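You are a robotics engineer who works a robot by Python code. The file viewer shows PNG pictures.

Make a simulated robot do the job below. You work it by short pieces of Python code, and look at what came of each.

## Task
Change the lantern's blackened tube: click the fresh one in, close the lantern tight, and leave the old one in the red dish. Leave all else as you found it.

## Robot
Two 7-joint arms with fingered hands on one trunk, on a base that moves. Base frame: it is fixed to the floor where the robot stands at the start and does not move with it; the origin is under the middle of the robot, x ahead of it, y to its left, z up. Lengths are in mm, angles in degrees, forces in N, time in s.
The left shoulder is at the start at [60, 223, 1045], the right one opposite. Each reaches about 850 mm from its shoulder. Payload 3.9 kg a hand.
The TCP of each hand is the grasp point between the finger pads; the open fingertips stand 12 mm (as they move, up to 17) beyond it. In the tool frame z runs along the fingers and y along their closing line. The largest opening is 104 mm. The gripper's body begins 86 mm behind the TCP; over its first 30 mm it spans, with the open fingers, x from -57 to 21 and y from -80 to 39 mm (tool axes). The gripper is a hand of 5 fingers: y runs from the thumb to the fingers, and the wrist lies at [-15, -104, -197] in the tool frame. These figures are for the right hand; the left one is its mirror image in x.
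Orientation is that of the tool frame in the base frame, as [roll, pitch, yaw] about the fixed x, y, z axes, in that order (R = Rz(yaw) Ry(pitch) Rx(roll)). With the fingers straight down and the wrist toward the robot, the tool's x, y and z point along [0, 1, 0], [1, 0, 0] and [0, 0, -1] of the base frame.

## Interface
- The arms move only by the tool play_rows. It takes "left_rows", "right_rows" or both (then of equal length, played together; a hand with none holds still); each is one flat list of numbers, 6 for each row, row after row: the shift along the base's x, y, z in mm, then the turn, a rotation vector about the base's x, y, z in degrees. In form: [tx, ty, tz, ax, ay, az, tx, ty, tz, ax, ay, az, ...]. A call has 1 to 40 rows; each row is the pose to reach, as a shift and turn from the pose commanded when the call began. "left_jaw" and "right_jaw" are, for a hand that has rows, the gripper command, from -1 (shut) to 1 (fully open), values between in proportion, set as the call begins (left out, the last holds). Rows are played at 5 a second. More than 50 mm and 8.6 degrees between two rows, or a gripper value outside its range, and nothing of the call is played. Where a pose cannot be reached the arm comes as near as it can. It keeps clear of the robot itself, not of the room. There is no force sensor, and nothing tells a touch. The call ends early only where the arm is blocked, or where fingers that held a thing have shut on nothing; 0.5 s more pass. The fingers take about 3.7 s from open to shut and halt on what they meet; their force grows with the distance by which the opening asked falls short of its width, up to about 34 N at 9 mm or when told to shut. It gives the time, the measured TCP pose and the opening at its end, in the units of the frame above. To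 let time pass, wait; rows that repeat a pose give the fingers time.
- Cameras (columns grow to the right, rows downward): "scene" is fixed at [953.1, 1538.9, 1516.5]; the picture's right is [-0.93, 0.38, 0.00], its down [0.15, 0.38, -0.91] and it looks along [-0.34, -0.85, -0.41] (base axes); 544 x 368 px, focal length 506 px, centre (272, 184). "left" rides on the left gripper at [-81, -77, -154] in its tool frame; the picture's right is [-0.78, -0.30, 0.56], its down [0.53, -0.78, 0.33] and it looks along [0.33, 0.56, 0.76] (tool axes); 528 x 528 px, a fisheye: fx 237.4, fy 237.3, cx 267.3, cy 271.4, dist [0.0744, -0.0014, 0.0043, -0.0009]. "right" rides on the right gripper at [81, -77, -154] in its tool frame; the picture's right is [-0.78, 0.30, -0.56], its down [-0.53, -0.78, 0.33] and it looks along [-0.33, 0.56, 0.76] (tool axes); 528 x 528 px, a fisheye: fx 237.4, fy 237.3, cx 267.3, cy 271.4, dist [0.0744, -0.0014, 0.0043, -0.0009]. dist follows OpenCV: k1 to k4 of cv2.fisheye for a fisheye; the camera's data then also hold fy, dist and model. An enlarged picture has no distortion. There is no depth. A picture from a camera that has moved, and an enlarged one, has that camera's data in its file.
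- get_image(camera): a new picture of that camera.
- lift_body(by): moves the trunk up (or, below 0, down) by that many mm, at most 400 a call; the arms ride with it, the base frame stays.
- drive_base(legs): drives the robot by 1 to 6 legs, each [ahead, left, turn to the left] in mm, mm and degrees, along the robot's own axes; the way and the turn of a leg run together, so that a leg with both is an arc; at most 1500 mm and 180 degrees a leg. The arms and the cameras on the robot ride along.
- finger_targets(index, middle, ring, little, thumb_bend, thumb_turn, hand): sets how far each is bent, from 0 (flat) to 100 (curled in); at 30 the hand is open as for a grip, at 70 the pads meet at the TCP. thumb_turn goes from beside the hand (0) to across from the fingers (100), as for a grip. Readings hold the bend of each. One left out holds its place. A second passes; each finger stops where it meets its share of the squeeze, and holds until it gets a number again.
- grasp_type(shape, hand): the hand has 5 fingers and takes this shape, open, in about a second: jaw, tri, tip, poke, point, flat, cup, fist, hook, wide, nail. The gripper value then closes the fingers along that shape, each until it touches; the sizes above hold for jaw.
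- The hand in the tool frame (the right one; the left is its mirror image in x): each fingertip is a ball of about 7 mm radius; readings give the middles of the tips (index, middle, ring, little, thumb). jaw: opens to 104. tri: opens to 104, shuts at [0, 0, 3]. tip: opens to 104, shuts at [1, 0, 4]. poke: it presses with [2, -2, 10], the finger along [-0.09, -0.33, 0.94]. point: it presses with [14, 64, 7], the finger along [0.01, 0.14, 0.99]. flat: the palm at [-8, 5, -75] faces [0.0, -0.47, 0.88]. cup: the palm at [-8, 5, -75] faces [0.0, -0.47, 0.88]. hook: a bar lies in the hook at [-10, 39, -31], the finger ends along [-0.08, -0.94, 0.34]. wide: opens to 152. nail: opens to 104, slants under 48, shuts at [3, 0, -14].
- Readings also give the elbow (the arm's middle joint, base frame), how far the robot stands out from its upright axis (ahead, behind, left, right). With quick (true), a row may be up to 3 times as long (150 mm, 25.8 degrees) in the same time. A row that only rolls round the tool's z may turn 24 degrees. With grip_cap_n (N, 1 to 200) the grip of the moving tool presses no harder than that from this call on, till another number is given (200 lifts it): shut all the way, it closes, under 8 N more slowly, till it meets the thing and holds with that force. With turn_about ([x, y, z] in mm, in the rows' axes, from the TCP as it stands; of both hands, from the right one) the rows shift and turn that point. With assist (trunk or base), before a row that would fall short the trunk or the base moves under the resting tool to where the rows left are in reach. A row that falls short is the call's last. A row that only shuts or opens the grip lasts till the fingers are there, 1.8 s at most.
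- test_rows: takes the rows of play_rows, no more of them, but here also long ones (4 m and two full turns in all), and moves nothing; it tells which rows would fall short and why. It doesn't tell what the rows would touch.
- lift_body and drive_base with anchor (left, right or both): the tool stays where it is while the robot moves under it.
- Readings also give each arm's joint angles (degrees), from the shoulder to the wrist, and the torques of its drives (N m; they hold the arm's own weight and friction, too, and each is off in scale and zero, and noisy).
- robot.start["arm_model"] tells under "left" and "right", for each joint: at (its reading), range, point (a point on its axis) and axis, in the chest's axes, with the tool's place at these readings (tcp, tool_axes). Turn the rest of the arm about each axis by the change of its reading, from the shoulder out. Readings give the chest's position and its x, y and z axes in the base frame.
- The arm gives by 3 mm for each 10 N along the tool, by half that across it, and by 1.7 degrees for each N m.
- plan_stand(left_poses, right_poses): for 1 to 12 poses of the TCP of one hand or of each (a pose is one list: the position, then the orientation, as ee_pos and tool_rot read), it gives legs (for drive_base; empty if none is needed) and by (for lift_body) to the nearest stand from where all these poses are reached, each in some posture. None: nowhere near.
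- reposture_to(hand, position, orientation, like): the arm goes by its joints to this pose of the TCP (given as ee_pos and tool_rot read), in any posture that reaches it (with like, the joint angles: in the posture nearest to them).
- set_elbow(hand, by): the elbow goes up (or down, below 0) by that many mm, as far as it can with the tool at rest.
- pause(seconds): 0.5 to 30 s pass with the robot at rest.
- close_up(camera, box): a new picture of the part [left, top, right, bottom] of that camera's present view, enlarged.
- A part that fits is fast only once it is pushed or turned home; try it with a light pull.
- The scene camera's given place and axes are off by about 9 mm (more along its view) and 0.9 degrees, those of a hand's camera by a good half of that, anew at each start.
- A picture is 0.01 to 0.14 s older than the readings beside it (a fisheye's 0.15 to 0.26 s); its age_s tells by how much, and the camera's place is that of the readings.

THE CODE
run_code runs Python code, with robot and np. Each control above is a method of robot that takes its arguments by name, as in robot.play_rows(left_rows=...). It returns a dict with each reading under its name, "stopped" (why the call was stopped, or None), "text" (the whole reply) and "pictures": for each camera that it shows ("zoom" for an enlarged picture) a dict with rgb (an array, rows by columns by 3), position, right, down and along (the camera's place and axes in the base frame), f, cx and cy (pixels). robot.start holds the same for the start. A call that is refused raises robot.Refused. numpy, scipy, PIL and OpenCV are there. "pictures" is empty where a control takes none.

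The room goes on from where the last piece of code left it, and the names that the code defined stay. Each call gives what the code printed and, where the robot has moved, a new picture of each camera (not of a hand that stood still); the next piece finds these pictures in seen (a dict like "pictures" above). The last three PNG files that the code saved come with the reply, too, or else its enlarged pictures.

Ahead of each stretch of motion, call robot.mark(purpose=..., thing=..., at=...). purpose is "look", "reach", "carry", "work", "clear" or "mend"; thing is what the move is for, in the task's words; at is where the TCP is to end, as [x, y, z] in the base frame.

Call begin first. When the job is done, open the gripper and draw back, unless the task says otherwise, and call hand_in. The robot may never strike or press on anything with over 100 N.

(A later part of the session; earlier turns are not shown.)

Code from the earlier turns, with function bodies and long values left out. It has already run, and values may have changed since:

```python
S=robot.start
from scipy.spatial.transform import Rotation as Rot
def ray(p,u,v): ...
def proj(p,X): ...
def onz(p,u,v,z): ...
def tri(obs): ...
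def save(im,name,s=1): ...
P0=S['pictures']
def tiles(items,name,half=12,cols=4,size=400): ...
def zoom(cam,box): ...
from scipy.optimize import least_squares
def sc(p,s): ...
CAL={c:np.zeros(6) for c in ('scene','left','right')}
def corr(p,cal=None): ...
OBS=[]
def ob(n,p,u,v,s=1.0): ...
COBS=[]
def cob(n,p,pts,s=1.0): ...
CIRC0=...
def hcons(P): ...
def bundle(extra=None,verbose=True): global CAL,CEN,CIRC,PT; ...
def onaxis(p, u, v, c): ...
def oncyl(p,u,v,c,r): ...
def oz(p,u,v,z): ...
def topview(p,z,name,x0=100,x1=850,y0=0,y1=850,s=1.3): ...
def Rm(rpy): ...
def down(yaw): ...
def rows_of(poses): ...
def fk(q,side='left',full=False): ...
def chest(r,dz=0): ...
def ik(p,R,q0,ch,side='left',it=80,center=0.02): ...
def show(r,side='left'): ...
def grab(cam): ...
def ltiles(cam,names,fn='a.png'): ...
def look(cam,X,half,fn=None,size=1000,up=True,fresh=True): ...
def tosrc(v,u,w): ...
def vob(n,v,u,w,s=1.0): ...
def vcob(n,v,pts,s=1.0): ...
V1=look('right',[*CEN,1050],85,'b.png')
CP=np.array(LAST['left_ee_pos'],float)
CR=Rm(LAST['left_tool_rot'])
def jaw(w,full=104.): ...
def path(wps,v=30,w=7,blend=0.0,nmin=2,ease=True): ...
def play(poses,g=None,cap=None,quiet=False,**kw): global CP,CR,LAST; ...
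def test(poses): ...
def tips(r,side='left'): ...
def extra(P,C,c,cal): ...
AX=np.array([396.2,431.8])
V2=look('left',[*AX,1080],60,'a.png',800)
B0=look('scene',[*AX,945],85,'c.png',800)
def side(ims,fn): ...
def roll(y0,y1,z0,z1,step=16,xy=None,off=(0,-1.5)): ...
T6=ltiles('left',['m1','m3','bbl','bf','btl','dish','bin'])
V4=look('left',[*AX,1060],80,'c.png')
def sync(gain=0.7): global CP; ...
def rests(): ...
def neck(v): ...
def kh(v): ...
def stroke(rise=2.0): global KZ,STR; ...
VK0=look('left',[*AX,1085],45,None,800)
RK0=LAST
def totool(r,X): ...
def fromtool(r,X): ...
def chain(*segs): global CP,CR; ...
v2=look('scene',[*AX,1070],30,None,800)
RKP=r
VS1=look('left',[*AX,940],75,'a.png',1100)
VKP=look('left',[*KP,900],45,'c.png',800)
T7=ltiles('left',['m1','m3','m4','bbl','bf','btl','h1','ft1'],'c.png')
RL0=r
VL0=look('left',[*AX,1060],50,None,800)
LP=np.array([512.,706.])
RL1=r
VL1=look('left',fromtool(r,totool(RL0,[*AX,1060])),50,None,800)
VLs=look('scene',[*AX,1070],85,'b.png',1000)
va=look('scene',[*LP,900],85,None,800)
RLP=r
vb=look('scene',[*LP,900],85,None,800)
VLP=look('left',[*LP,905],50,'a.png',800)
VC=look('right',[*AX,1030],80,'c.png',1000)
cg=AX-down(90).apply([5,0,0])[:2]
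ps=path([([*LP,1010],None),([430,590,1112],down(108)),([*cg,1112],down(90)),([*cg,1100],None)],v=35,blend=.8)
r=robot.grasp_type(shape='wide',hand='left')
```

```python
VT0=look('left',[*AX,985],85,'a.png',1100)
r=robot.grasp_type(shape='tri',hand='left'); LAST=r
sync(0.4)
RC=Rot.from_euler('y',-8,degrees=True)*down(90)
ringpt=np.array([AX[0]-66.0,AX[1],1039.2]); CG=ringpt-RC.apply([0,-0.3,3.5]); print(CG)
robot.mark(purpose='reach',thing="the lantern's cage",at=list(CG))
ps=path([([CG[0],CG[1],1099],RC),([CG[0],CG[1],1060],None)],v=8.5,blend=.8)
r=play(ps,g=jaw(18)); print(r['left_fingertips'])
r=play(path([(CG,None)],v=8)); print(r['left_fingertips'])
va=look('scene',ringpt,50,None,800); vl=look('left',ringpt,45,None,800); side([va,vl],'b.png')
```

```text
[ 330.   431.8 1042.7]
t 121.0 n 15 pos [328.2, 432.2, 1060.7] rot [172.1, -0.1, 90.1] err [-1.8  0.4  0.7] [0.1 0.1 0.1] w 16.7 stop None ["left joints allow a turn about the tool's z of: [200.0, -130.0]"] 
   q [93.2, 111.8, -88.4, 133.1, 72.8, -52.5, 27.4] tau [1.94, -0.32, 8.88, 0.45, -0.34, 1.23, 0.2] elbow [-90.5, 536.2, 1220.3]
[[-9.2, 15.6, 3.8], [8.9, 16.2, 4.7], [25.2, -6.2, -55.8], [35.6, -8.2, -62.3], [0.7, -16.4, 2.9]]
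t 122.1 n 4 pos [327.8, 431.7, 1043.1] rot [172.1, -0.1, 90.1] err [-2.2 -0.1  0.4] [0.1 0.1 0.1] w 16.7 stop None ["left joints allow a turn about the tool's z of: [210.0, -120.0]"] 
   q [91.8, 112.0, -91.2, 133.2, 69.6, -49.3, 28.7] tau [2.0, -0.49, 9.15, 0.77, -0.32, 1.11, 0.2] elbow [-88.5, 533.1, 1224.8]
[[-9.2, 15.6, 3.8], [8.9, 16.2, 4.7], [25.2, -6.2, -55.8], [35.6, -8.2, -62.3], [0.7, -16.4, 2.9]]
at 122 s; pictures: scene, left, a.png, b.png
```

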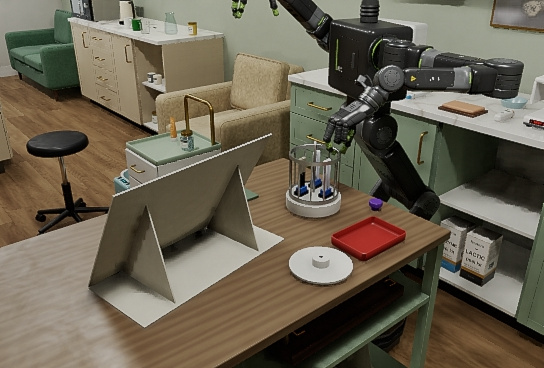

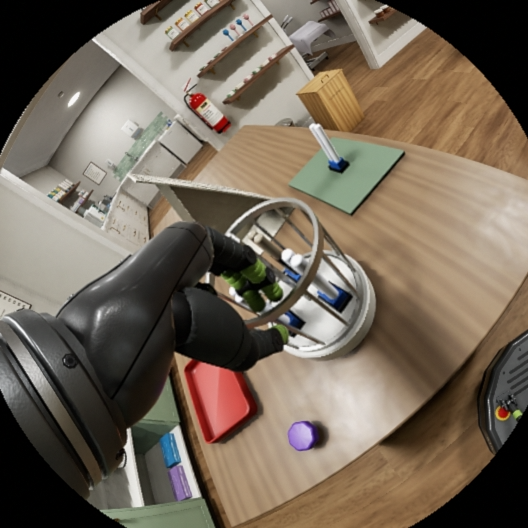

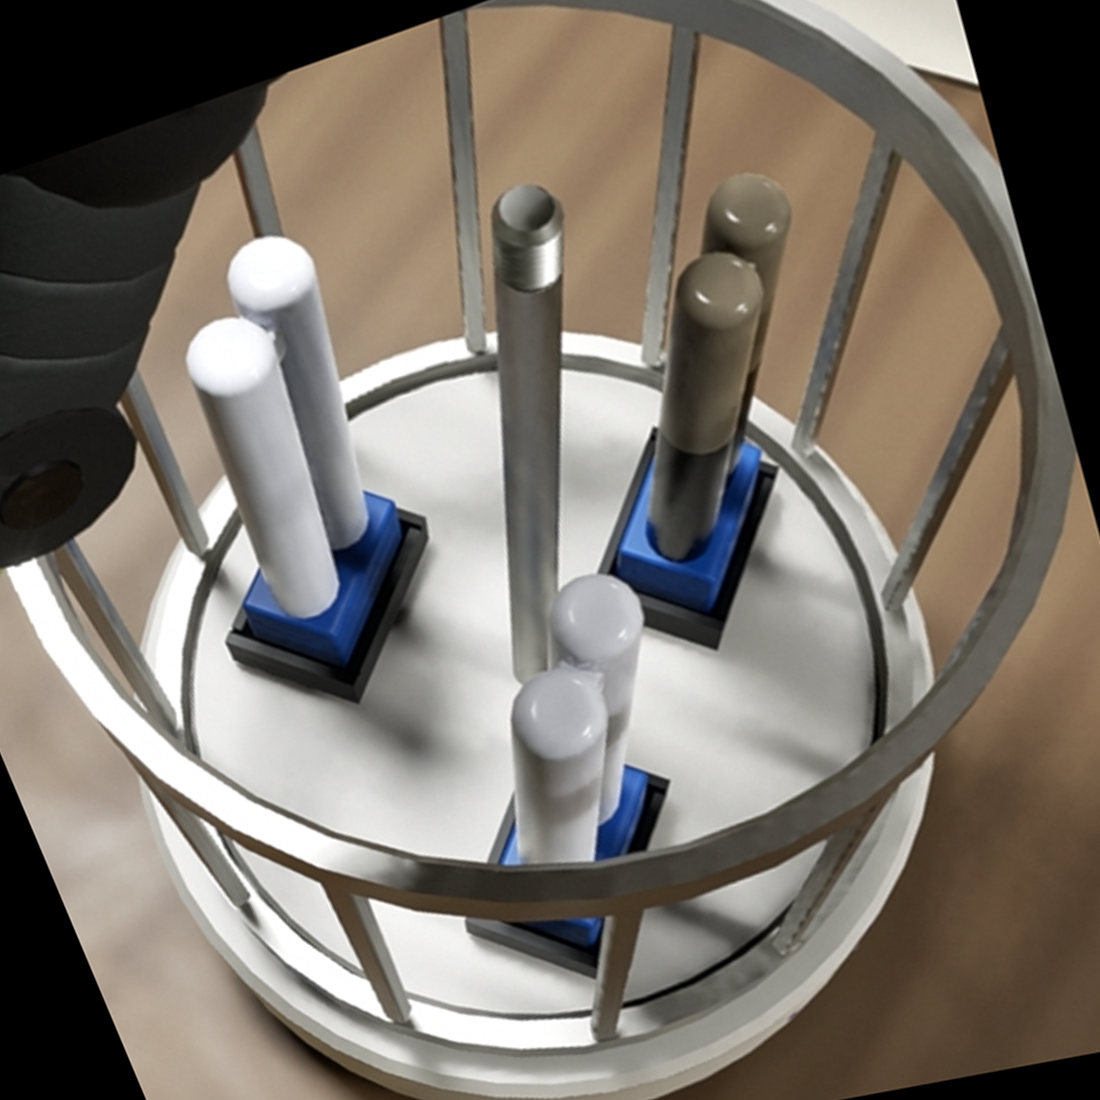

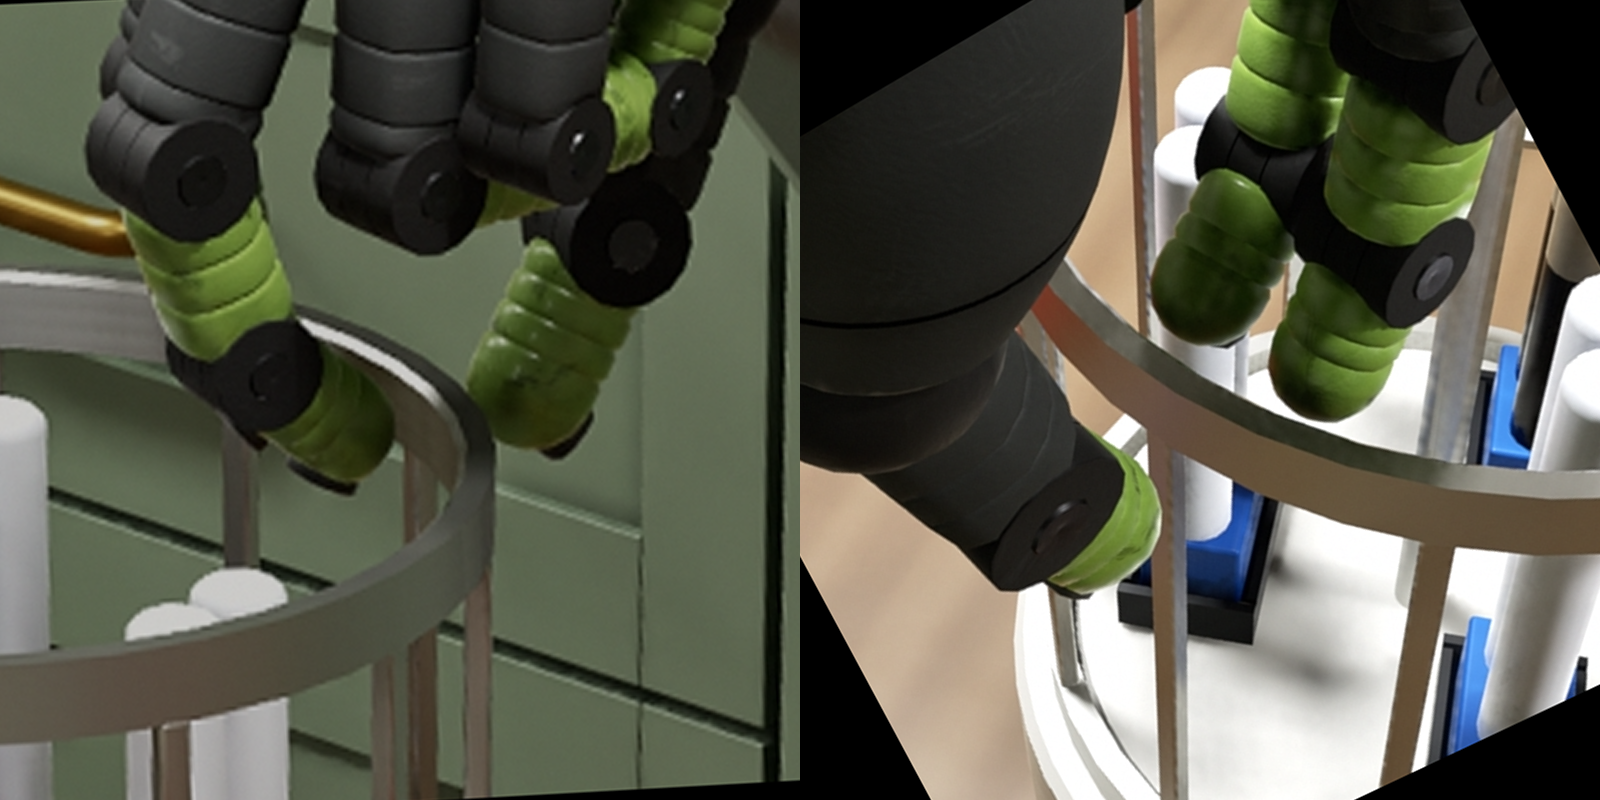

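```python
ft=np.array(r['left_fingertips'])
print('desired',proj(va,CG+RC.apply(ft[[1,4]])),'reading',proj(va,tips(r)[[1,4]]))
print('left view',proj(vl,tips(r)[[0,1,4]]))
for u,v in [(1100,312),(1200,381),(1400,455)]: q=onz(vl,u-800,v,1044.2); print('inner',np.linalg.norm(q[:2]-AX))
for u,v in [(1100,337),(1200,407),(1400,483)]: q=onz(vl,u-800,v,1044.2); print('outer',np.linalg.norm(q[:2]-AX))
print('rod top',tri([(VT0,527,209),(VC,496,340),(v2,407,296)]))
print('old near',tri([(VT0,720,284),(VC,691,479),(VLs,286,743)]))
print('old near',tri([(VT0,720,284),(VC,691,479),(VLs,331,720)]))
print('old far',tri([(VT0,750,203),(VC,756,432),(VLs,286,743)]))
print('socket near-right',tri([(VT0,718,648),(VS1,700,527)]), onz(VT0,718,648,929.5))
print('socket near-left',tri([(VC,578,732),(B0,341,485)]))
print('blue',tri([(VT0,621,552),(VC,609,686),(B0,316,393)]),tri([(VT0,716,581),(VC,669,742),(VS1,671,397)]),tri([(VT0,759,450),(VC,784,672),(B0,174,416)]))
```

```text
desired [[319.3 437.4]
 [513.7 391.6]] reading [[334.8 431.2]
 [528.5 385.1]]
left view [[538.9 355.3]
 [417.6 286.6]
 [289.2 503.9]]
inner 67.7381566222577
inner 67.29591360331325
inner 66.74563396178748
outer 70.15305491772627
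outer 70.32492226190023
outer 70.43715821061572
rod top (array([ 395.4,  433. , 1078.3]), [np.float64(1.1400046469376444), np.float64(0.4916357361066434), np.float64(0.7169060425444569)])
old near (array([ 429.6,  429.3, 1030.1]), [np.float64(3.010365052041591), np.float64(2.6411446554305558), np.float64(5.55369607718843)])
old near (array([ 426.1,  428.7, 1033.7]), [np.float64(1.2543587232208881), np.float64(0.593476194360424), np.float64(0.757703592031745)])
old far (array([ 438. ,  435.1, 1033.9]), [np.float64(1.0481862385293987), np.float64(0.6436879503927941), np.float64(0.49879679053727466)])
socket near-right (array([421.5, 413.2, 929.4]), [np.float64(0.7002943514269491), np.float64(0.70029435142689)]) [421.6 413.9 929.5]
socket near-left (array([411.6, 434.7, 929.6]), [np.float64(0.11668103842854391), np.float64(0.11668103842840309)])
blue (array([416. , 433.2, 951.1]), [np.float64(1.1973829889965732), np.float64(0.4827336643026523), np.float64(0.7375768661179837)]) (array([424.1, 419.1, 950.2]), [np.float64(0.7092849095245544), np.float64(1.5637525856540875), np.float64(1.0188538257036701)]) (array([447.7, 430.5, 951.3]), [np.float64(1.299470395977518), np.float64(0.5487585412532244), np.float64(0.8017401594160118)])
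at 122 s; pictures: none, as the robot has not moved
```

```python
def mount(rd,src):
    Rt=Rm(rd['left_tool_rot']); R=np.stack([src['right'],src['down'],src['along']],1)
    return totool(rd,src['position']), (Rt.inv()*Rot.from_matrix(R))
M0=mount(S,P0['left'])
for nm,rd,vv_ in (('K0',RK0,VK0),('KP',RKP,VKP),('KP',RKP,VS1),('L0',RL0,VL0),('L1',RL1,VL1),('LP',RLP,VLP),('now',LAST,vl)):
    a,b=mount(rd,vv_['src']); print(nm,a,np.round((b*M0[1].inv()).as_rotvec(degrees=True),2).tolist())
print(M0[0])
g=robot.get_image(camera='left'); print(g['text'],g['pictures']['left']['position'],vl['src']['position'])
print(VC['src']['position'],V1['src']['position'],grab('right')['position'],LAST['right_ee_pos'])
```

```text
K0 [ -81.2  -75.6 -152.6] [0.19, -0.06, 0.02]
KP [ -80.3  -77.2 -154.2] [0.07, 0.04, 0.04]
KP [ -80.3  -77.2 -154.2] [0.07, 0.04, 0.04]
L0 [ -79.8  -75.8 -155.2] [0.08, -0.08, 0.21]
L1 [ -81.   -77.4 -153.7] [0.18, 0.08, 0.08]
LP [ -81.7  -77.9 -154.2] [0.09, 0.06, 0.03]
now [ -80.3  -76.4 -153. ] [0.17, 0.1, 0.1]
[ -82.6  -77.8 -154.9]
taken [ 231.2  351.  1184. ] [ 231.2  351.  1184. ]
[ 352.2  166.5 1514.2] [ 350.4  166.5 1514. ] [ 349.8  167.2 1514.9] [427.8, 86.0, 1360.7]
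at 122 s; pictures: none, as the robot has not moved
```

```python
for n,(u,v) in dict(m1=(180,193),m3=(586,193),bbl=(999,198),bf=(1404,202),btl=(191,622),dish=(605,625),bin=(993,597)).items(): ob(n,T6[n],u,v,3 if n=='dish' else 1.2)
ob('btl2',T6['btl'],154,682,1.2)
vcob('hubtop',V4,[(373,490),(420,562),(500,587),(570,569),(620,515),(627,480)],2.5)
vcob('hubbot',V4,[(420,608),(500,639),(570,617),(610,570)],2.5)
vcob('lidtop',V4,[(72,590),(105,445),(500,217),(850,385),(928,590),(880,775),(700,925),(480,968),(250,905),(110,745)],2.5)
for n,(u,v) in dict(m1=(170,225),m3=(590,219),m4=(985,225),bbl=(1391,214),btl=(595,636),h1=(975,621),ft1=(1366,622)).items(): ob(n,T7[n],u,v,1.5 if n=='ft1' else 1.0)
ob('bin',T7['bbl'],1294,131,1); ob('btl2',T7['btl'],589,693,1); ob('h1t',T7['h1'],996,531,1)
for n,L in dict(rod=[(VT0,527,209),(VC,496,340),(v2,407,296)],o1=[(VT0,720,284),(VC,691,479),(VLs,331,720)],o2=[(VT0,750,203),(VC,756,432),(VLs,286,743)],
   sNR=[(VT0,718,648),(VS1,700,527)],sNL=[(VC,578,732),(B0,341,485)],bNL=[(VT0,621,552),(VC,609,686),(B0,316,393)],bNR=[(VT0,716,581),(VC,669,742),(VS1,671,397)],bFR=[(VT0,759,450),(VC,784,672),(B0,174,416)],
   s2NL=[(VT0,234,661),(VS1,181,777),(VC,255,611)],s3FL=[(VS1,615,672),(B0,423,431)],s3NR=[(VS1,911,803)]).items():
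    if len(L)<2 or n=='s3FL': continue
    for vv_,u,w in L: vob(n,vv_,u,w,{'scene':.4,'right':.7,'left':1.3}[vv_['src']['cam']])
vcob('ringtop',vl,[(300,337),(400,407),(600,483),(750,497)],2); vcob('ringtop',VLs,[(106,660),(250,757),(500,792),(750,757),(904,660)],.4)
vcob('ringtop',VT0,[(100,735),(300,862),(550,900),(800,838),(1000,660),(1074,440),(1000,180)],2); vcob('ringtop',VC,[(560,94),(800,192),(936,480),(800,757),(500,862),(200,778)],.8)
vcob('ringin',vl,[(300,312),(400,381),(600,455),(750,470)],2); vcob('ringin',VT0,[(300,825),(550,867),(800,797),(1036,440)],2); vcob('ringin',VC,[(560,115),(911,480),(800,728),(500,833),(200,748)],.8)
vob('s2NL',vl,318,623,1.5); vob('s2NR',vl,453,643,1.5); vob('s2NR',VT0,358,702,1.3)
CIRC0.update(ringtop=(1044,68),ringin=(1044,65))
# tool-fixed fingertip sightings: (picture, pixel, tip in the tool frame)
MP=np.array([-81.0,-76.9,-154.0]); MR=(Rot.from_rotvec([0.11,0.02,0.07],degrees=True)*M0[1]).as_matrix()
TOBS=[(V2,799,213,[-9.2,36.7,3.6]),(V2,686,129,[9.5,37.1,3.8]),(V4,691,330,[-9.2,30,4]),(V4,602,263,[9,29.8,4.4]),(vl,528,362,[-9.2,15.6,3.8]),(vl,410,287,[8.9,16.2,4.7]),
      (VKP,679,268,RKP['left_fingertips'][0]),(VKP,572,186,RKP['left_fingertips'][1])]
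def bundle2(verbose=True):
    global CAL,PT,CIRC,CEN,VIEW
    names=sorted({o[0] for o in OBS}); cn=sorted({o[0] for o in COBS}); cams=['scene','left','right']
    key=lambda p:(p['cam'],)+tuple(np.round(p['position'],1))
    views=sorted({key(o[1]) for o in OBS+COBS}); nv=len(views)
    X0=[tri([(corr(o[1]),o[2],o[3]) for o in OBS if o[0]==n])[0] for n in names]
    x0=np.concatenate([np.concatenate([CAL[c] for c in cams]),np.zeros(6*nv),np.ravel(X0),CEN,np.ravel([CIRC0[n] for n in cn])])
    def pre(L):
        out=[]
        for n,p,u,v,s in L:
            R=np.stack([p['right'],p['down'],p['along']],1); o,d=ray(p,u,v); out.append((o,R,np.linalg.solve(R,d)))
        return np.array([a[0] for a in out]),np.array([a[1] for a in out]),np.array([a[2] for a in out]),np.array([cams.index(l[1]['cam']) for l in L]),np.array([views.index(key(l[1])) for l in L]),np.array([l[4] for l in L])
    A=pre(OBS);B=pre(COBS); ia=np.array([names.index(o[0]) for o in OBS]); ib=np.array([cn.index(o[0]) for o in COBS])
    TD=[]
    for vv_,u,w,X in TOBS:
        p,a,b=tosrc(vv_,u,w); d=np.array([(a-p['cx'])/p['f'],(b-p['cy'])/p['f'],1]); TD.append(d/np.linalg.norm(d))
    TD=np.array(TD); TX=np.array([t[3] for t in TOBS])
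    vs=np.array([[.6]*3+[.08]*3 if v[0]!='scene' else [1e-3]*6 for v in views])
    def rays(A,cal,vw):
        o,R,d,ci,vi,s=A; t=cal[ci]+vw[vi]; Rc=Rot.from_rotvec(np.radians(t[:,3:])).as_matrix()
        return o+np.einsum('nij,nj->ni',R,t[:,:3]), np.einsum('nij,njk,nk->ni',R,Rc,d),s
    k0=18+6*nv; k=k0+3*len(names)
    def f(x,det=False):
        cal=x[:18].reshape(3,6); vw=x[18:k0].reshape(-1,6); P=x[k0:k].reshape(-1,3); c=x[k:k+2]; C=x[k+2:].reshape(-1,2)
        o,d,s=rays(A,cal,vw); v=P[ia]-o; v/=np.linalg.norm(v,axis=1)[:,None]; r1=np.cross(v,d)*1000/s[:,None]
        o,d,s=rays(B,cal,vw); t=(C[ib,0]-o[:,2])/d[:,2]; q=o+d*t[:,None]; e=q[:,:2]-c; rr=np.linalg.norm(e,axis=1); e/=rr[:,None]
        tang=np.stack([-e[:,1],e[:,0],0*rr],1); nrm=np.cross(tang,d); nrm/=np.linalg.norm(nrm,axis=1)[:,None]
        r2=(rr-C[ib,1])*np.abs(np.sum(nrm[:,:2]*e,1))/t*1000/s
        pr=np.concatenate([cal[0]/[5,5,10,.55,.55,.55],cal[1]/[3,3,6,.3,.3,.3],cal[2]/[3,3,6,.3,.3,.3],(vw/vs).ravel()])
        Pd=dict(zip(names,P)); Cd=dict(zip(cn,C))
        r3=hcons(Pd)+[(Cd['lidtop'][0]-Cd['hubbot'][0])/.1,(Cd['hubtop'][1]-Cd['hubbot'][1])/.1,(Cd['ringtop'][0]-Cd['ringin'][0])/.1]+list((Pd['rod'][:2]-c)/.3)+list(extra(Pd,Cd,c,cal))
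        r4=np.cross(TX-(MP+MR@cal[1,:3]),TD@(MR@Rot.from_rotvec(np.radians(cal[1,3:])).as_matrix()).T)/.5
        if det: return cal,vw,Pd,c,Cd,r1,r2,r4
        return np.concatenate([r1.ravel(),r2,pr,r3,r4.ravel()])
    sol=least_squares(f,x0,loss='soft_l1',f_scale=2.0,x_scale='jac',max_nfev=40)
    cal,vw,PT,CEN,CIRC,r1,r2,r4=f(sol.x,True); CAL=dict(zip(cams,cal)); VIEW=dict(zip(views,vw))
    sd=np.sqrt(np.diag(np.linalg.pinv(sol.jac.T@sol.jac)))
    for i,c in enumerate(cams): print(c,np.round(CAL[c],2).tolist(),'sd',np.round(sd[6*i:6*i+6],2).tolist())
    for v_ in views: print(v_[0],[float(a) for a in v_[1:]],np.round(VIEW[v_],2).tolist())
    for n in names: print(n,PT[n],np.round(np.linalg.norm(r1[ia==names.index(n)],axis=1),1))
    for n in cn: print(n,CIRC[n],np.round(np.sqrt(np.mean(r2[ib==cn.index(n)]**2)),1))
    print('tips',np.linalg.norm(r4,axis=1)*.5); print('centre',CEN,'sd',sd[k:k+3],'cost',sol.cost)
CAL_OLD={k_:v_.copy() for k_,v_ in CAL.items()}
bundle2()
```

```text
scene [-1.1, -5.37, -15.09, -0.56, -0.46, -0.31] sd [3.53, 2.65, 4.7, 0.11, 0.15, 0.12]
left [0.08, 1.43, 7.6, 0.0, -0.55, -0.26] sd [0.37, 0.43, 0.76, 0.11, 0.09, 0.13]
right [-0.91, -1.28, -7.99, -0.16, -0.04, -0.69] sd [1.46, 1.01, 1.19, 0.12, 0.12, 0.14]
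left [230.9, 324.1, 1259.4] [-0.08, 0.79, 0.46, -0.05, 0.02, 0.01]
left [231.0, 401.5, 1061.2] [0.31, -0.09, -0.18, 0.01, 0.02, -0.01]
left [231.2, 351.0, 1184.0] [-0.26, -0.64, 0.09, 0.04, -0.03, 0.02]
left [317.6, 346.1, 1253.8] [0.59, -1.05, -0.76, 0.04, -0.01, -0.02]
left [337.5, 525.5, 1270.7] [0.82, 0.74, -0.05, -0.03, 0.05, -0.02]
left [380.8, 322.9, 1218.2] [0.27, -0.2, -0.33, 0.01, 0.0, -0.02]
left [454.2, 335.0, 1246.1] [-0.32, 0.17, 0.03, 0.01, -0.01, 0.04]
right [350.1, 166.6, 1344.5] [0.16, -0.24, -0.18, 0.0, 0.0, 0.01]
right [350.4, 166.5, 1514.0] [0.12, 0.32, -0.13, 0.05, -0.03, -0.03]
right [352.2, 166.5, 1514.2] [-0.32, -0.13, 0.25, -0.06, 0.02, -0.01]
scene [953.1, 1538.9, 1516.5] [-0.0, -0.0, -0.0, -0.0, -0.0, -0.0]
bFR [448.  430.5 951.8] [0.3 0.2 0.3]
bNL [416.3 433.1 951.6] [0.9 0.9 0.3]
bNR [424.9 418.6 950.8] [2.  5.3 0.4]
bbl [628.7 398.  890.5] [0.4 1.  0.3 0.4 0.5]
bf [536.9 566.7 887.8] [0.1 0.1 0.1 0.2]
bin [635.  405.  896.5] [0.1 0.3 0.1 0.1 0.3]
btl [ 557.5  529.5 1149.7] [0.1 0.3 0.4 0.2 0.1]
btl2 [ 556.2  531.8 1148.3] [0.1 0.4 0.6 0.3 0.2]
btr [ 926.5  731.1 1149.4] [0.4 0.2 0.7]
dish [263.8 673.7 908.6] [0.8 0.4 0.9]
f1 [620.1 287.5 915.3] [0.6 0.6]
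f2 [625.9 271.1 915.3] [0.4 0.3]
f3 [645.3 296.3 915.4] [0.2 0.3]
ft1 [628.5 281.5 997.5] [0.4 0.5 0.5 1.3]
ft2 [641.4 286.  997.3] [0.6 0.6 0.2]
h1 [614.8 290.  894.1] [0.3 0.2 0.2]
h1t [614.7 289.9 903.9] [0.3 0.3 0.2]
h2 [622.8 265.8 894.6] [0.4 0.3]
h2t [623.2 265.9 903.9] [0.7 0.8]
h3t [648.1 301.6 903.9] [0.5 0.6]
idx1 [ 378.7  397.3 1112.8] [0.3 0.4]
knob [ 396.   432.6 1093.5] [0.8 0.8 0.6]
m1 [516.3 326.  893.3] [0.8 0.7 0.3 0.7 0.3 1. ]
m2 [568.3 177.2 893.4] [0.6 1.  0.5]
m3 [702.6 390.2 893.3] [0.1 0.5 0.3 0.7 0.5]
m4 [754.4 241.6 893.4] [0.3 0.3 0.5 0.5 0.4]
mid1 [ 395.6  392.5 1112.5] [0.6 0.6]
o1 [ 426.4  428.7 1034.2] [0.3 0.2 0.3]
o2 [ 438.3  435.  1034.5] [0.7 0.2 1. ]
rod [ 395.7  432.9 1078.7] [0.6 0.3 0.2]
s2NL [356.1 470.7 930.9] [0.3 0.5 1.1 0.2]
s2NR [367.4 449.  931.9] [0.3 0.3]
sNL [411.5 435.3 929.9] [0.2 0.2]
sNR [423.3 413.1 929.4] [0. 0.]
tF [1368.5  413.5  884.6] [0.5 0.6 0.2]
tL [128.3 677.7 884.5] [0.1 0.2]
tR [333.   68.1 885. ] [0.5 1.1 0.3 0.2 0.8]
basebot [891.7  74.4] 0.7
basetop [919.8  74.7] 0.7
hubbot [1050.    19.9] 0.9
hubtop [1068.    19.9] 0.3
lidtop [1050.    70.8] 0.8
ringbot [924.   68.3] 1.1
ringin [1044.8   64.8] 1.7
ringtop [1044.9   68.5] 1.3
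tips [29.2 28.2  0.6  0.5  0.5  0.8  1.1  1.2]
centre [395.5 433. ] sd [0.4 0.4 1.1] cost 455.6609174260133
at 122 s; pictures: none, as the robot has not moved
```

```python
TOBS=TOBS[2:]
OBS[:]=[o for o in OBS if not (o[0]=='bNR' and o[1]['cam']=='right')]
import io,contextlib
buf=io.StringIO()
with contextlib.redirect_stdout(buf): bundle2()
print('\n'.join(l for l in buf.getvalue().split('\n') if l.split(' ')[0] not in ('bbl','bf','bin','btl2','btr','h1t','h2t','h3t','m2','m3','m4','tF')))
```

```text
scene [-3.81, -6.32, -18.14, -0.58, -0.37, -0.25] sd [3.65, 2.68, 4.83, 0.12, 0.15, 0.12]
left [0.03, 1.15, 6.43, 0.09, -0.51, -0.15] sd [0.36, 0.42, 0.75, 0.11, 0.09, 0.13]
right [0.31, -0.68, -8.89, -0.21, -0.01, -0.57] sd [1.46, 1.01, 1.21, 0.12, 0.12, 0.14]
left [230.9, 324.1, 1259.4] [-0.2, 0.99, 0.56, -0.07, 0.01, 0.01]
left [231.0, 401.5, 1061.2] [0.22, 0.26, 0.04, -0.01, 0.01, 0.01]
left [231.2, 351.0, 1184.0] [-0.36, -0.62, 0.11, 0.04, -0.03, 0.01]
left [317.6, 346.1, 1253.8] [0.41, -1.08, -0.65, 0.05, -0.01, -0.04]
left [337.5, 525.5, 1270.7] [0.31, 0.92, 0.15, -0.04, 0.03, -0.02]
left [380.8, 322.9, 1218.2] [0.25, -0.12, -0.2, 0.0, -0.0, -0.02]
left [454.2, 335.0, 1246.1] [-0.36, 0.43, 0.03, -0.01, -0.01, 0.04]
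right [350.1, 166.6, 1344.5] [0.14, -0.21, -0.13, -0.01, 0.01, 0.0]
right [350.4, 166.5, 1514.0] [0.2, 0.31, -0.24, 0.04, -0.02, -0.03]
right [352.2, 166.5, 1514.2] [-0.33, -0.12, 0.3, -0.05, 0.01, -0.01]
scene [953.1, 1538.9, 1516.5] [-0.0, -0.0, -0.0, -0.0, -0.0, -0.0]
bFR [448.4 430.1 952.1] [0.6 0.5 0.3]
bNL [416.6 432.8 951.8] [1.2 1.1 0.4]
bNR [425.3 417.6 950.9] [0.7 0.5]
btl [ 558.3  529.  1150.5] [0.1 0.2 0.5 0.2 0.1]
dish [264.3 674.3 908.8] [0.8 0.4 0.9]
f1 [620.5 286.3 915.5] [0.6 0.6]
f2 [626.2 269.8 915.5] [0.4 0.3]
f3 [645.8 295.1 915.6] [0.2 0.3]
ft1 [628.8 280.3 997.9] [0.4 0.5 0.4 1.3]
ft2 [641.8 284.7 997.7] [0.6 0.6 0.1]
h1 [615.1 288.9 894.3] [0.3 0.1 0.2]
h2 [623.1 264.5 894.8] [0.3 0.3]
idx1 [ 378.7  396.9 1113.2] [0.2 0.4]
knob [ 396.2  432.3 1094. ] [0.8 0.8 0.6]
m1 [516.6 325.1 893.4] [0.7 0.7 0.4 0.7 0.3 1. ]
mid1 [ 395.7  392.1 1112.9] [0.4 0.7]
o1 [ 426.7  428.3 1034.7] [0.4 0.3 0.4]
o2 [ 438.6  434.6 1035. ] [0.9 0.4 1.1]
rod [ 395.9  432.6 1079.2] [0.7 0.4 0.3]
s2NL [356.4 470.4 931.2] [0.5 0.2 0.6 0.4]
s2NR [367.7 448.6 932.1] [0.4 0.4]
sNL [411.9 435.1 930.2] [0.1 0.2]
sNR [423.5 412.3 929.8] [0.5 0.3]
tL [128.5 678.6 884.7] [0.1 0.3]
tR [332.2  67.2 885.1] [0.5 1.  0.1 0.3 0.8]
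basebot [891.8  74.5] 0.7
basetop [920.   74.9] 0.7
hubbot [1050.5   20. ] 0.9
hubtop [1068.4   20. ] 0.3
lidtop [1050.5   70.9] 0.8
ringbot [924.1  68.5] 1.1
ringin [1045.3   65. ] 1.6
ringtop [1045.4   68.7] 1.2
tips [0.4 0.2 0.1 0.9 0.6 0.6]
centre [395.7 432.7] sd [0.4 0.4 1.1] cost 99.93024034793956
at 122 s; pictures: none, as the robot has not moved
```

```python
AX=np.array([395.9,432.4])
CP=np.array([328.2,431.9,1043.2])
CG=np.array([329.0,432.4,1043.5])
C0=look('scene',[*AX,990],95,None,800)
r=play([(CG,CR)],g=-1,cap=28); print(r['left_fingertips'])
CGP=np.array([415.,235.])
CL0=look('left',[*AX,1000],100,None,800)
robot.mark(purpose='carry',thing="the lantern's cage",at=[364,278,1005])
r=play(path([(CG+[0,0,16],None)],v=5)); print(r['left_fingertips'])
C1=look('scene',[*AX,990],95,None,800); side([C0,C1],'a.png')
va=look('scene',ringpt+[0,0,16],50,None,800); vl2=look('left',ringpt+[0,0,16],45,None,800); side([va,vl2],'b.png')
```

```text
t 124.7 n 1 pos [328.6, 432.5, 1043.9] rot [172.1, 0.0, 90.2] err [-0.4  0.1  0.4] [-0.   0.1  0.2] w 0.1 stop None ["left joints allow a turn about the tool's z of: [210.0, -120.0]"] 
   q [91.8, 111.6, -91.0, 133.1, 69.4, -49.6, 29.1] tau [2.41, -2.0, 8.65, 1.48, -0.09, 1.26, 0.16] elbow [-89.0, 537.5, 1223.8]
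[[-9.9, 5.9, 3.9], [7.2, 6.5, 3.1], [25.3, -6.1, -65.0], [37.6, -6.3, -70.0], [-0.9, -6.6, 3.4]]
t 126.5 n 5 pos [328.5, 432.2, 1059.1] rot [171.9, 0.0, 90.0] err [-0.5 -0.2 -0.4] [-0.  -0.1 -0. ] w 0.1 stop None ["left joints allow a turn about the tool's z of: [200.0, -130.0]"] 
   q [92.2, 111.7, -88.1, 133.0, 72.5, -51.5, 27.8] tau [3.01, -0.32, 10.02, 0.32, -0.32, 1.29, 0.17] elbow [-90.6, 532.8, 1223.2]
[[-9.9, 5.9, 3.9], [8.8, 7.7, 3.6], [25.0, -3.7, -65.4], [37.6, -5.6, -71.3], [-0.3, -5.5, 2.9]]
at 127 s; pictures: scene, left, a.png, b.png
```

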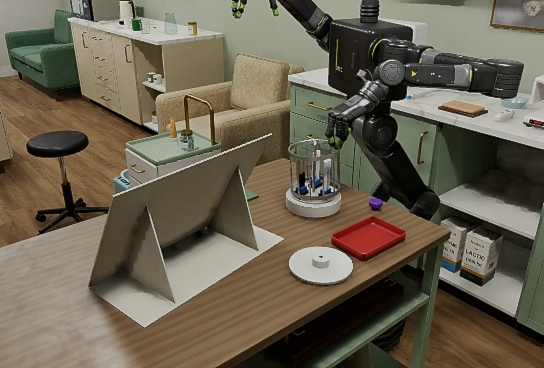

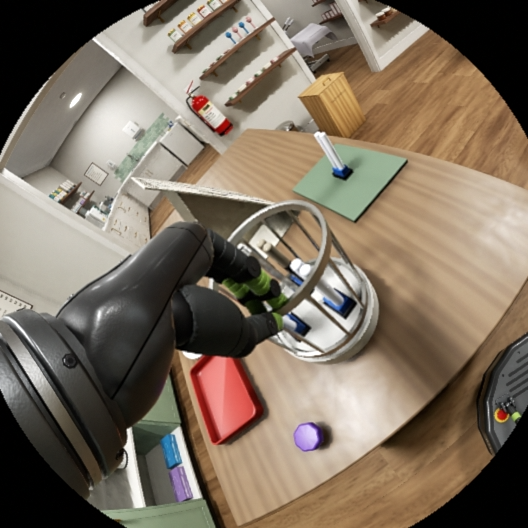

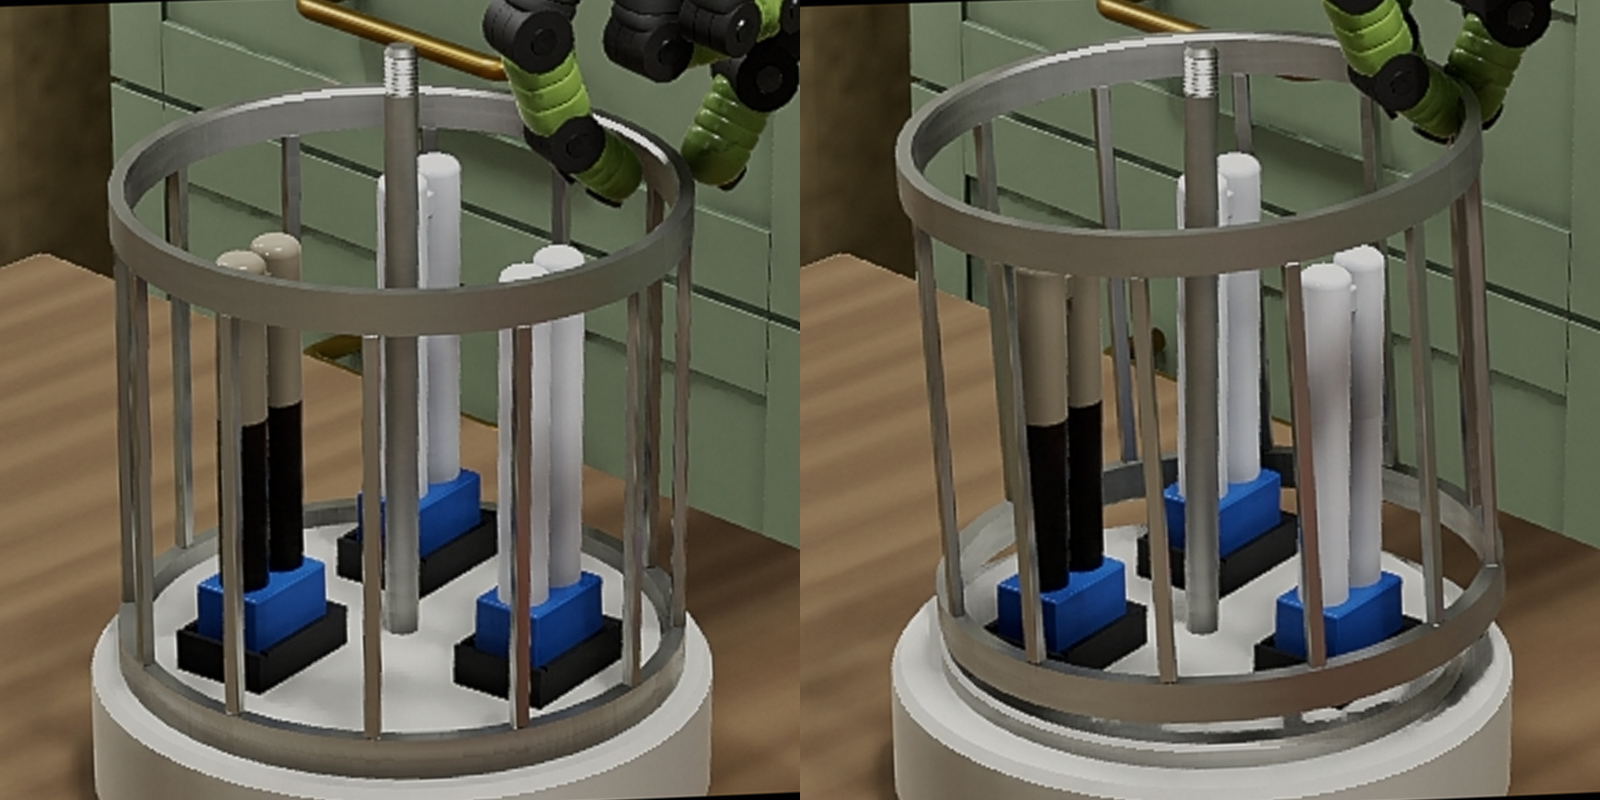

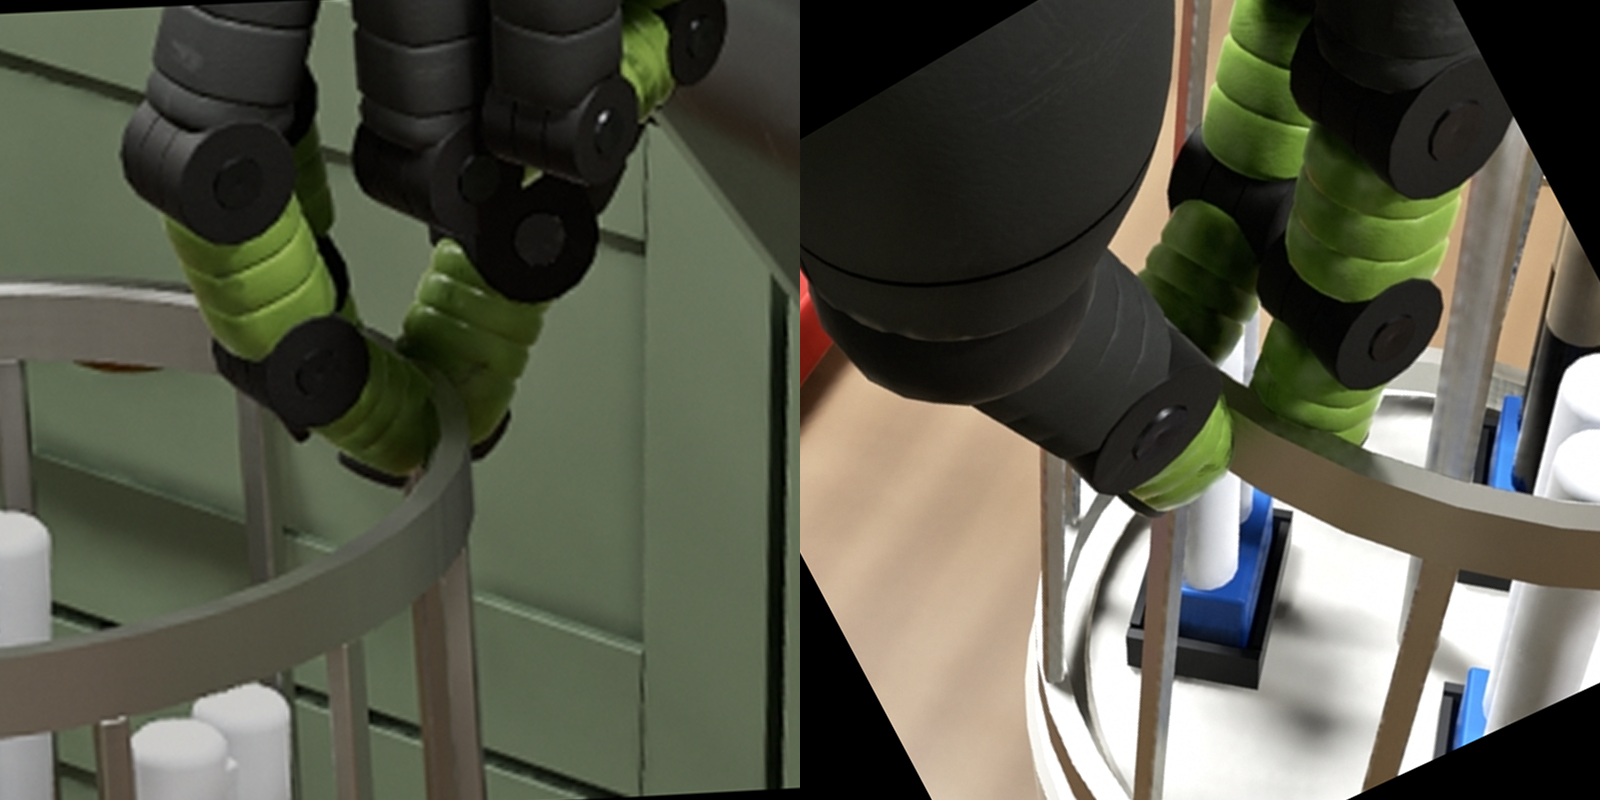

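```python
CR1=look('right',[*AX,1000],90,'a.png',1000); CL1=look('left',[*AX,1000],105,'b.png',1000)
```

```text
at 127 s; pictures: a.png, b.png
```

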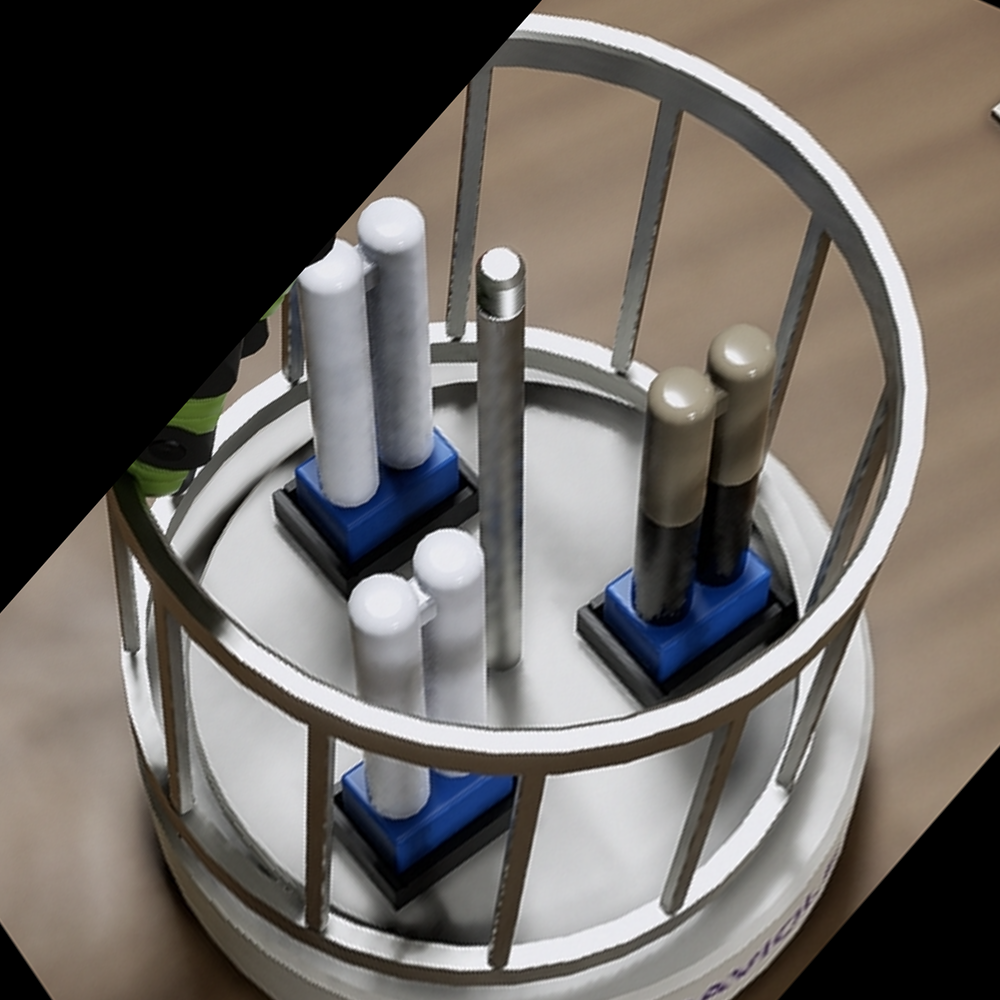

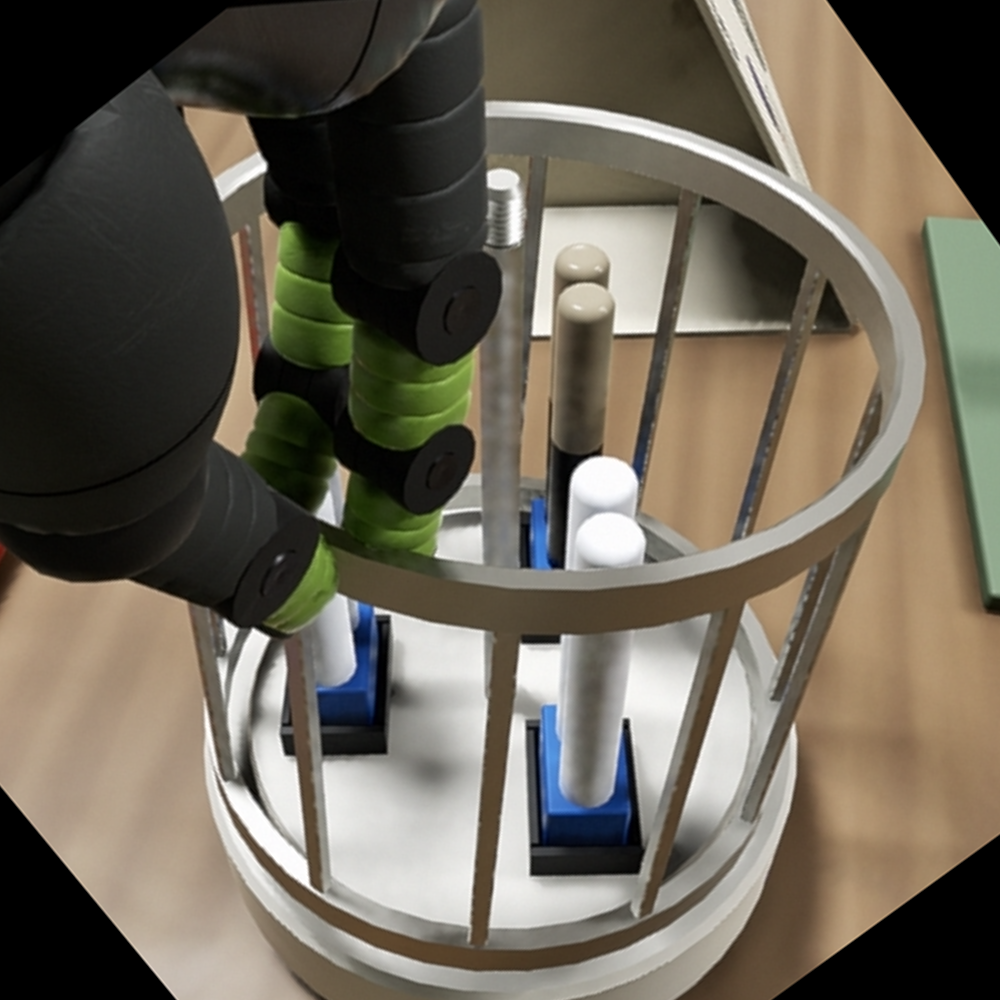

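```python
EDGE=dict(TT=(68.6,121.3),TI=(65,121.3),TB=(68.6,111.3),BB=(68.6,0),BT=(68.6,10),BI=(65,10))
def fitcirc(obs,x0,E=None):
    E=E or EDGE
    L=[(ray(v,u,w),E[e]) for v,e,pts in obs for u,w in pts]
    def f(x):
        R=Rot.from_rotvec([x[3],x[4],0],degrees=True); out=[]
        for (o,d),(rad,h) in L:
            o2=R.inv().apply(o-x[:3]); d2=R.inv().apply(d); q=o2+d2*(h-o2[2])/d2[2]; rr=np.hypot(*q[:2]); e=q[:2]/rr
            n=np.cross([-e[1],e[0],0],d2); n/=np.linalg.norm(n); out.append((rr-rad)*abs(n[:2]@e))
        return out
    s=least_squares(f,x0,loss='soft_l1',f_scale=.5); x=s.x
    print('origin',x[:3],'tilt about x,y',x[3:],'rms',round(float(np.sqrt(np.mean(s.fun**2))),2)); return x
x=fitcirc([(C1,'TT',[(96,158),(200,64),(470,32),(200,217),(400,230),(600,180)]),(C1,'TB',[(200,263),(400,276),(600,229)]),(C1,'BB',[(200,688),(400,723),(600,690),(690,630)]),
  (CR1,'TT',[(560,14),(800,124),(928,390),(800,650),(520,753),(250,682)]),(CR1,'BT',[(500,970),(700,912),(300,921)]),
  (CL1,'TT',[(550,101),(800,188),(925,360),(800,530),(540,590),(400,576)]),(CL1,'BB',[(500,971),(350,940),(700,910)])],[*AX,935,0,3])
print('top centre',x[:3]+Rot.from_rotvec([x[3],x[4],0],degrees=True).apply([0,0,121.3]))
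x0=fitcirc([(C0,'TT',[(108,190),(200,116),(450,87),(200,263),(400,290),(600,260),(693,185)]),(C0,'TB',[(200,308),(400,335),(600,305)]),(C0,'BB',[(200,742),(400,778),(600,744)])],[*AX,924,0,0])
```

```text
origin [389.  432.4 936.5] tilt about x,y [2.4 3.2] rms 1.02
top centre [ 395.8  427.4 1057.5]
origin [393.1 429.9 921.8] tilt about x,y [0.9 0.2] rms 0.3
at 127 s; pictures: none, as the robot has not moved
```

```python
def about(p,R,dR,pivot,shift=(0,0,0)):
    D=Rot.from_rotvec(dR,degrees=True); return (np.array(pivot)+D.apply(np.array(p)-pivot)+shift, D*R)
piv=CP+CR.apply([0,0,3.5])
p1=about(CP,CR,[-2.5,-3.2,4.0],piv,(0,0,3)); p2=(p1[0]+[0,0,27],p1[1])
r=play(path([p1,p2],v=7,w=2.5)); print(r['left_fingertips'])
C2=look('scene',[*AX,1015],95,'a.png',1000); CL2=look('left',[*AX,1030],105,None,800); CR2=look('right',[*AX,1030],90,None,800); side([CL2,CR2],'b.png')
```

```text
t 128.5 n 8 pos [330.0, 432.1, 1088.6] rot [169.0, 2.6, 94.2] err [ 1.2 -0.4 -0.9] [0.  0.1 0.3] w 0.1 stop None ["left joints allow a turn about the tool's z of: [210.0, -80.0]"] 
   q [95.5, 113.2, -85.3, 134.4, 73.7, -54.2, 32.3] tau [3.05, -0.85, 10.06, -0.3, -0.32, 1.42, 0.15] elbow [-99.1, 533.7, 1220.0]
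[[-9.9, 5.9, 3.9], [8.8, 7.7, 3.6], [25.0, -3.7, -65.4], [37.6, -5.6, -71.3], [-0.3, -5.5, 2.9]]
at 129 s; pictures: scene, left, a.png, b.png
```

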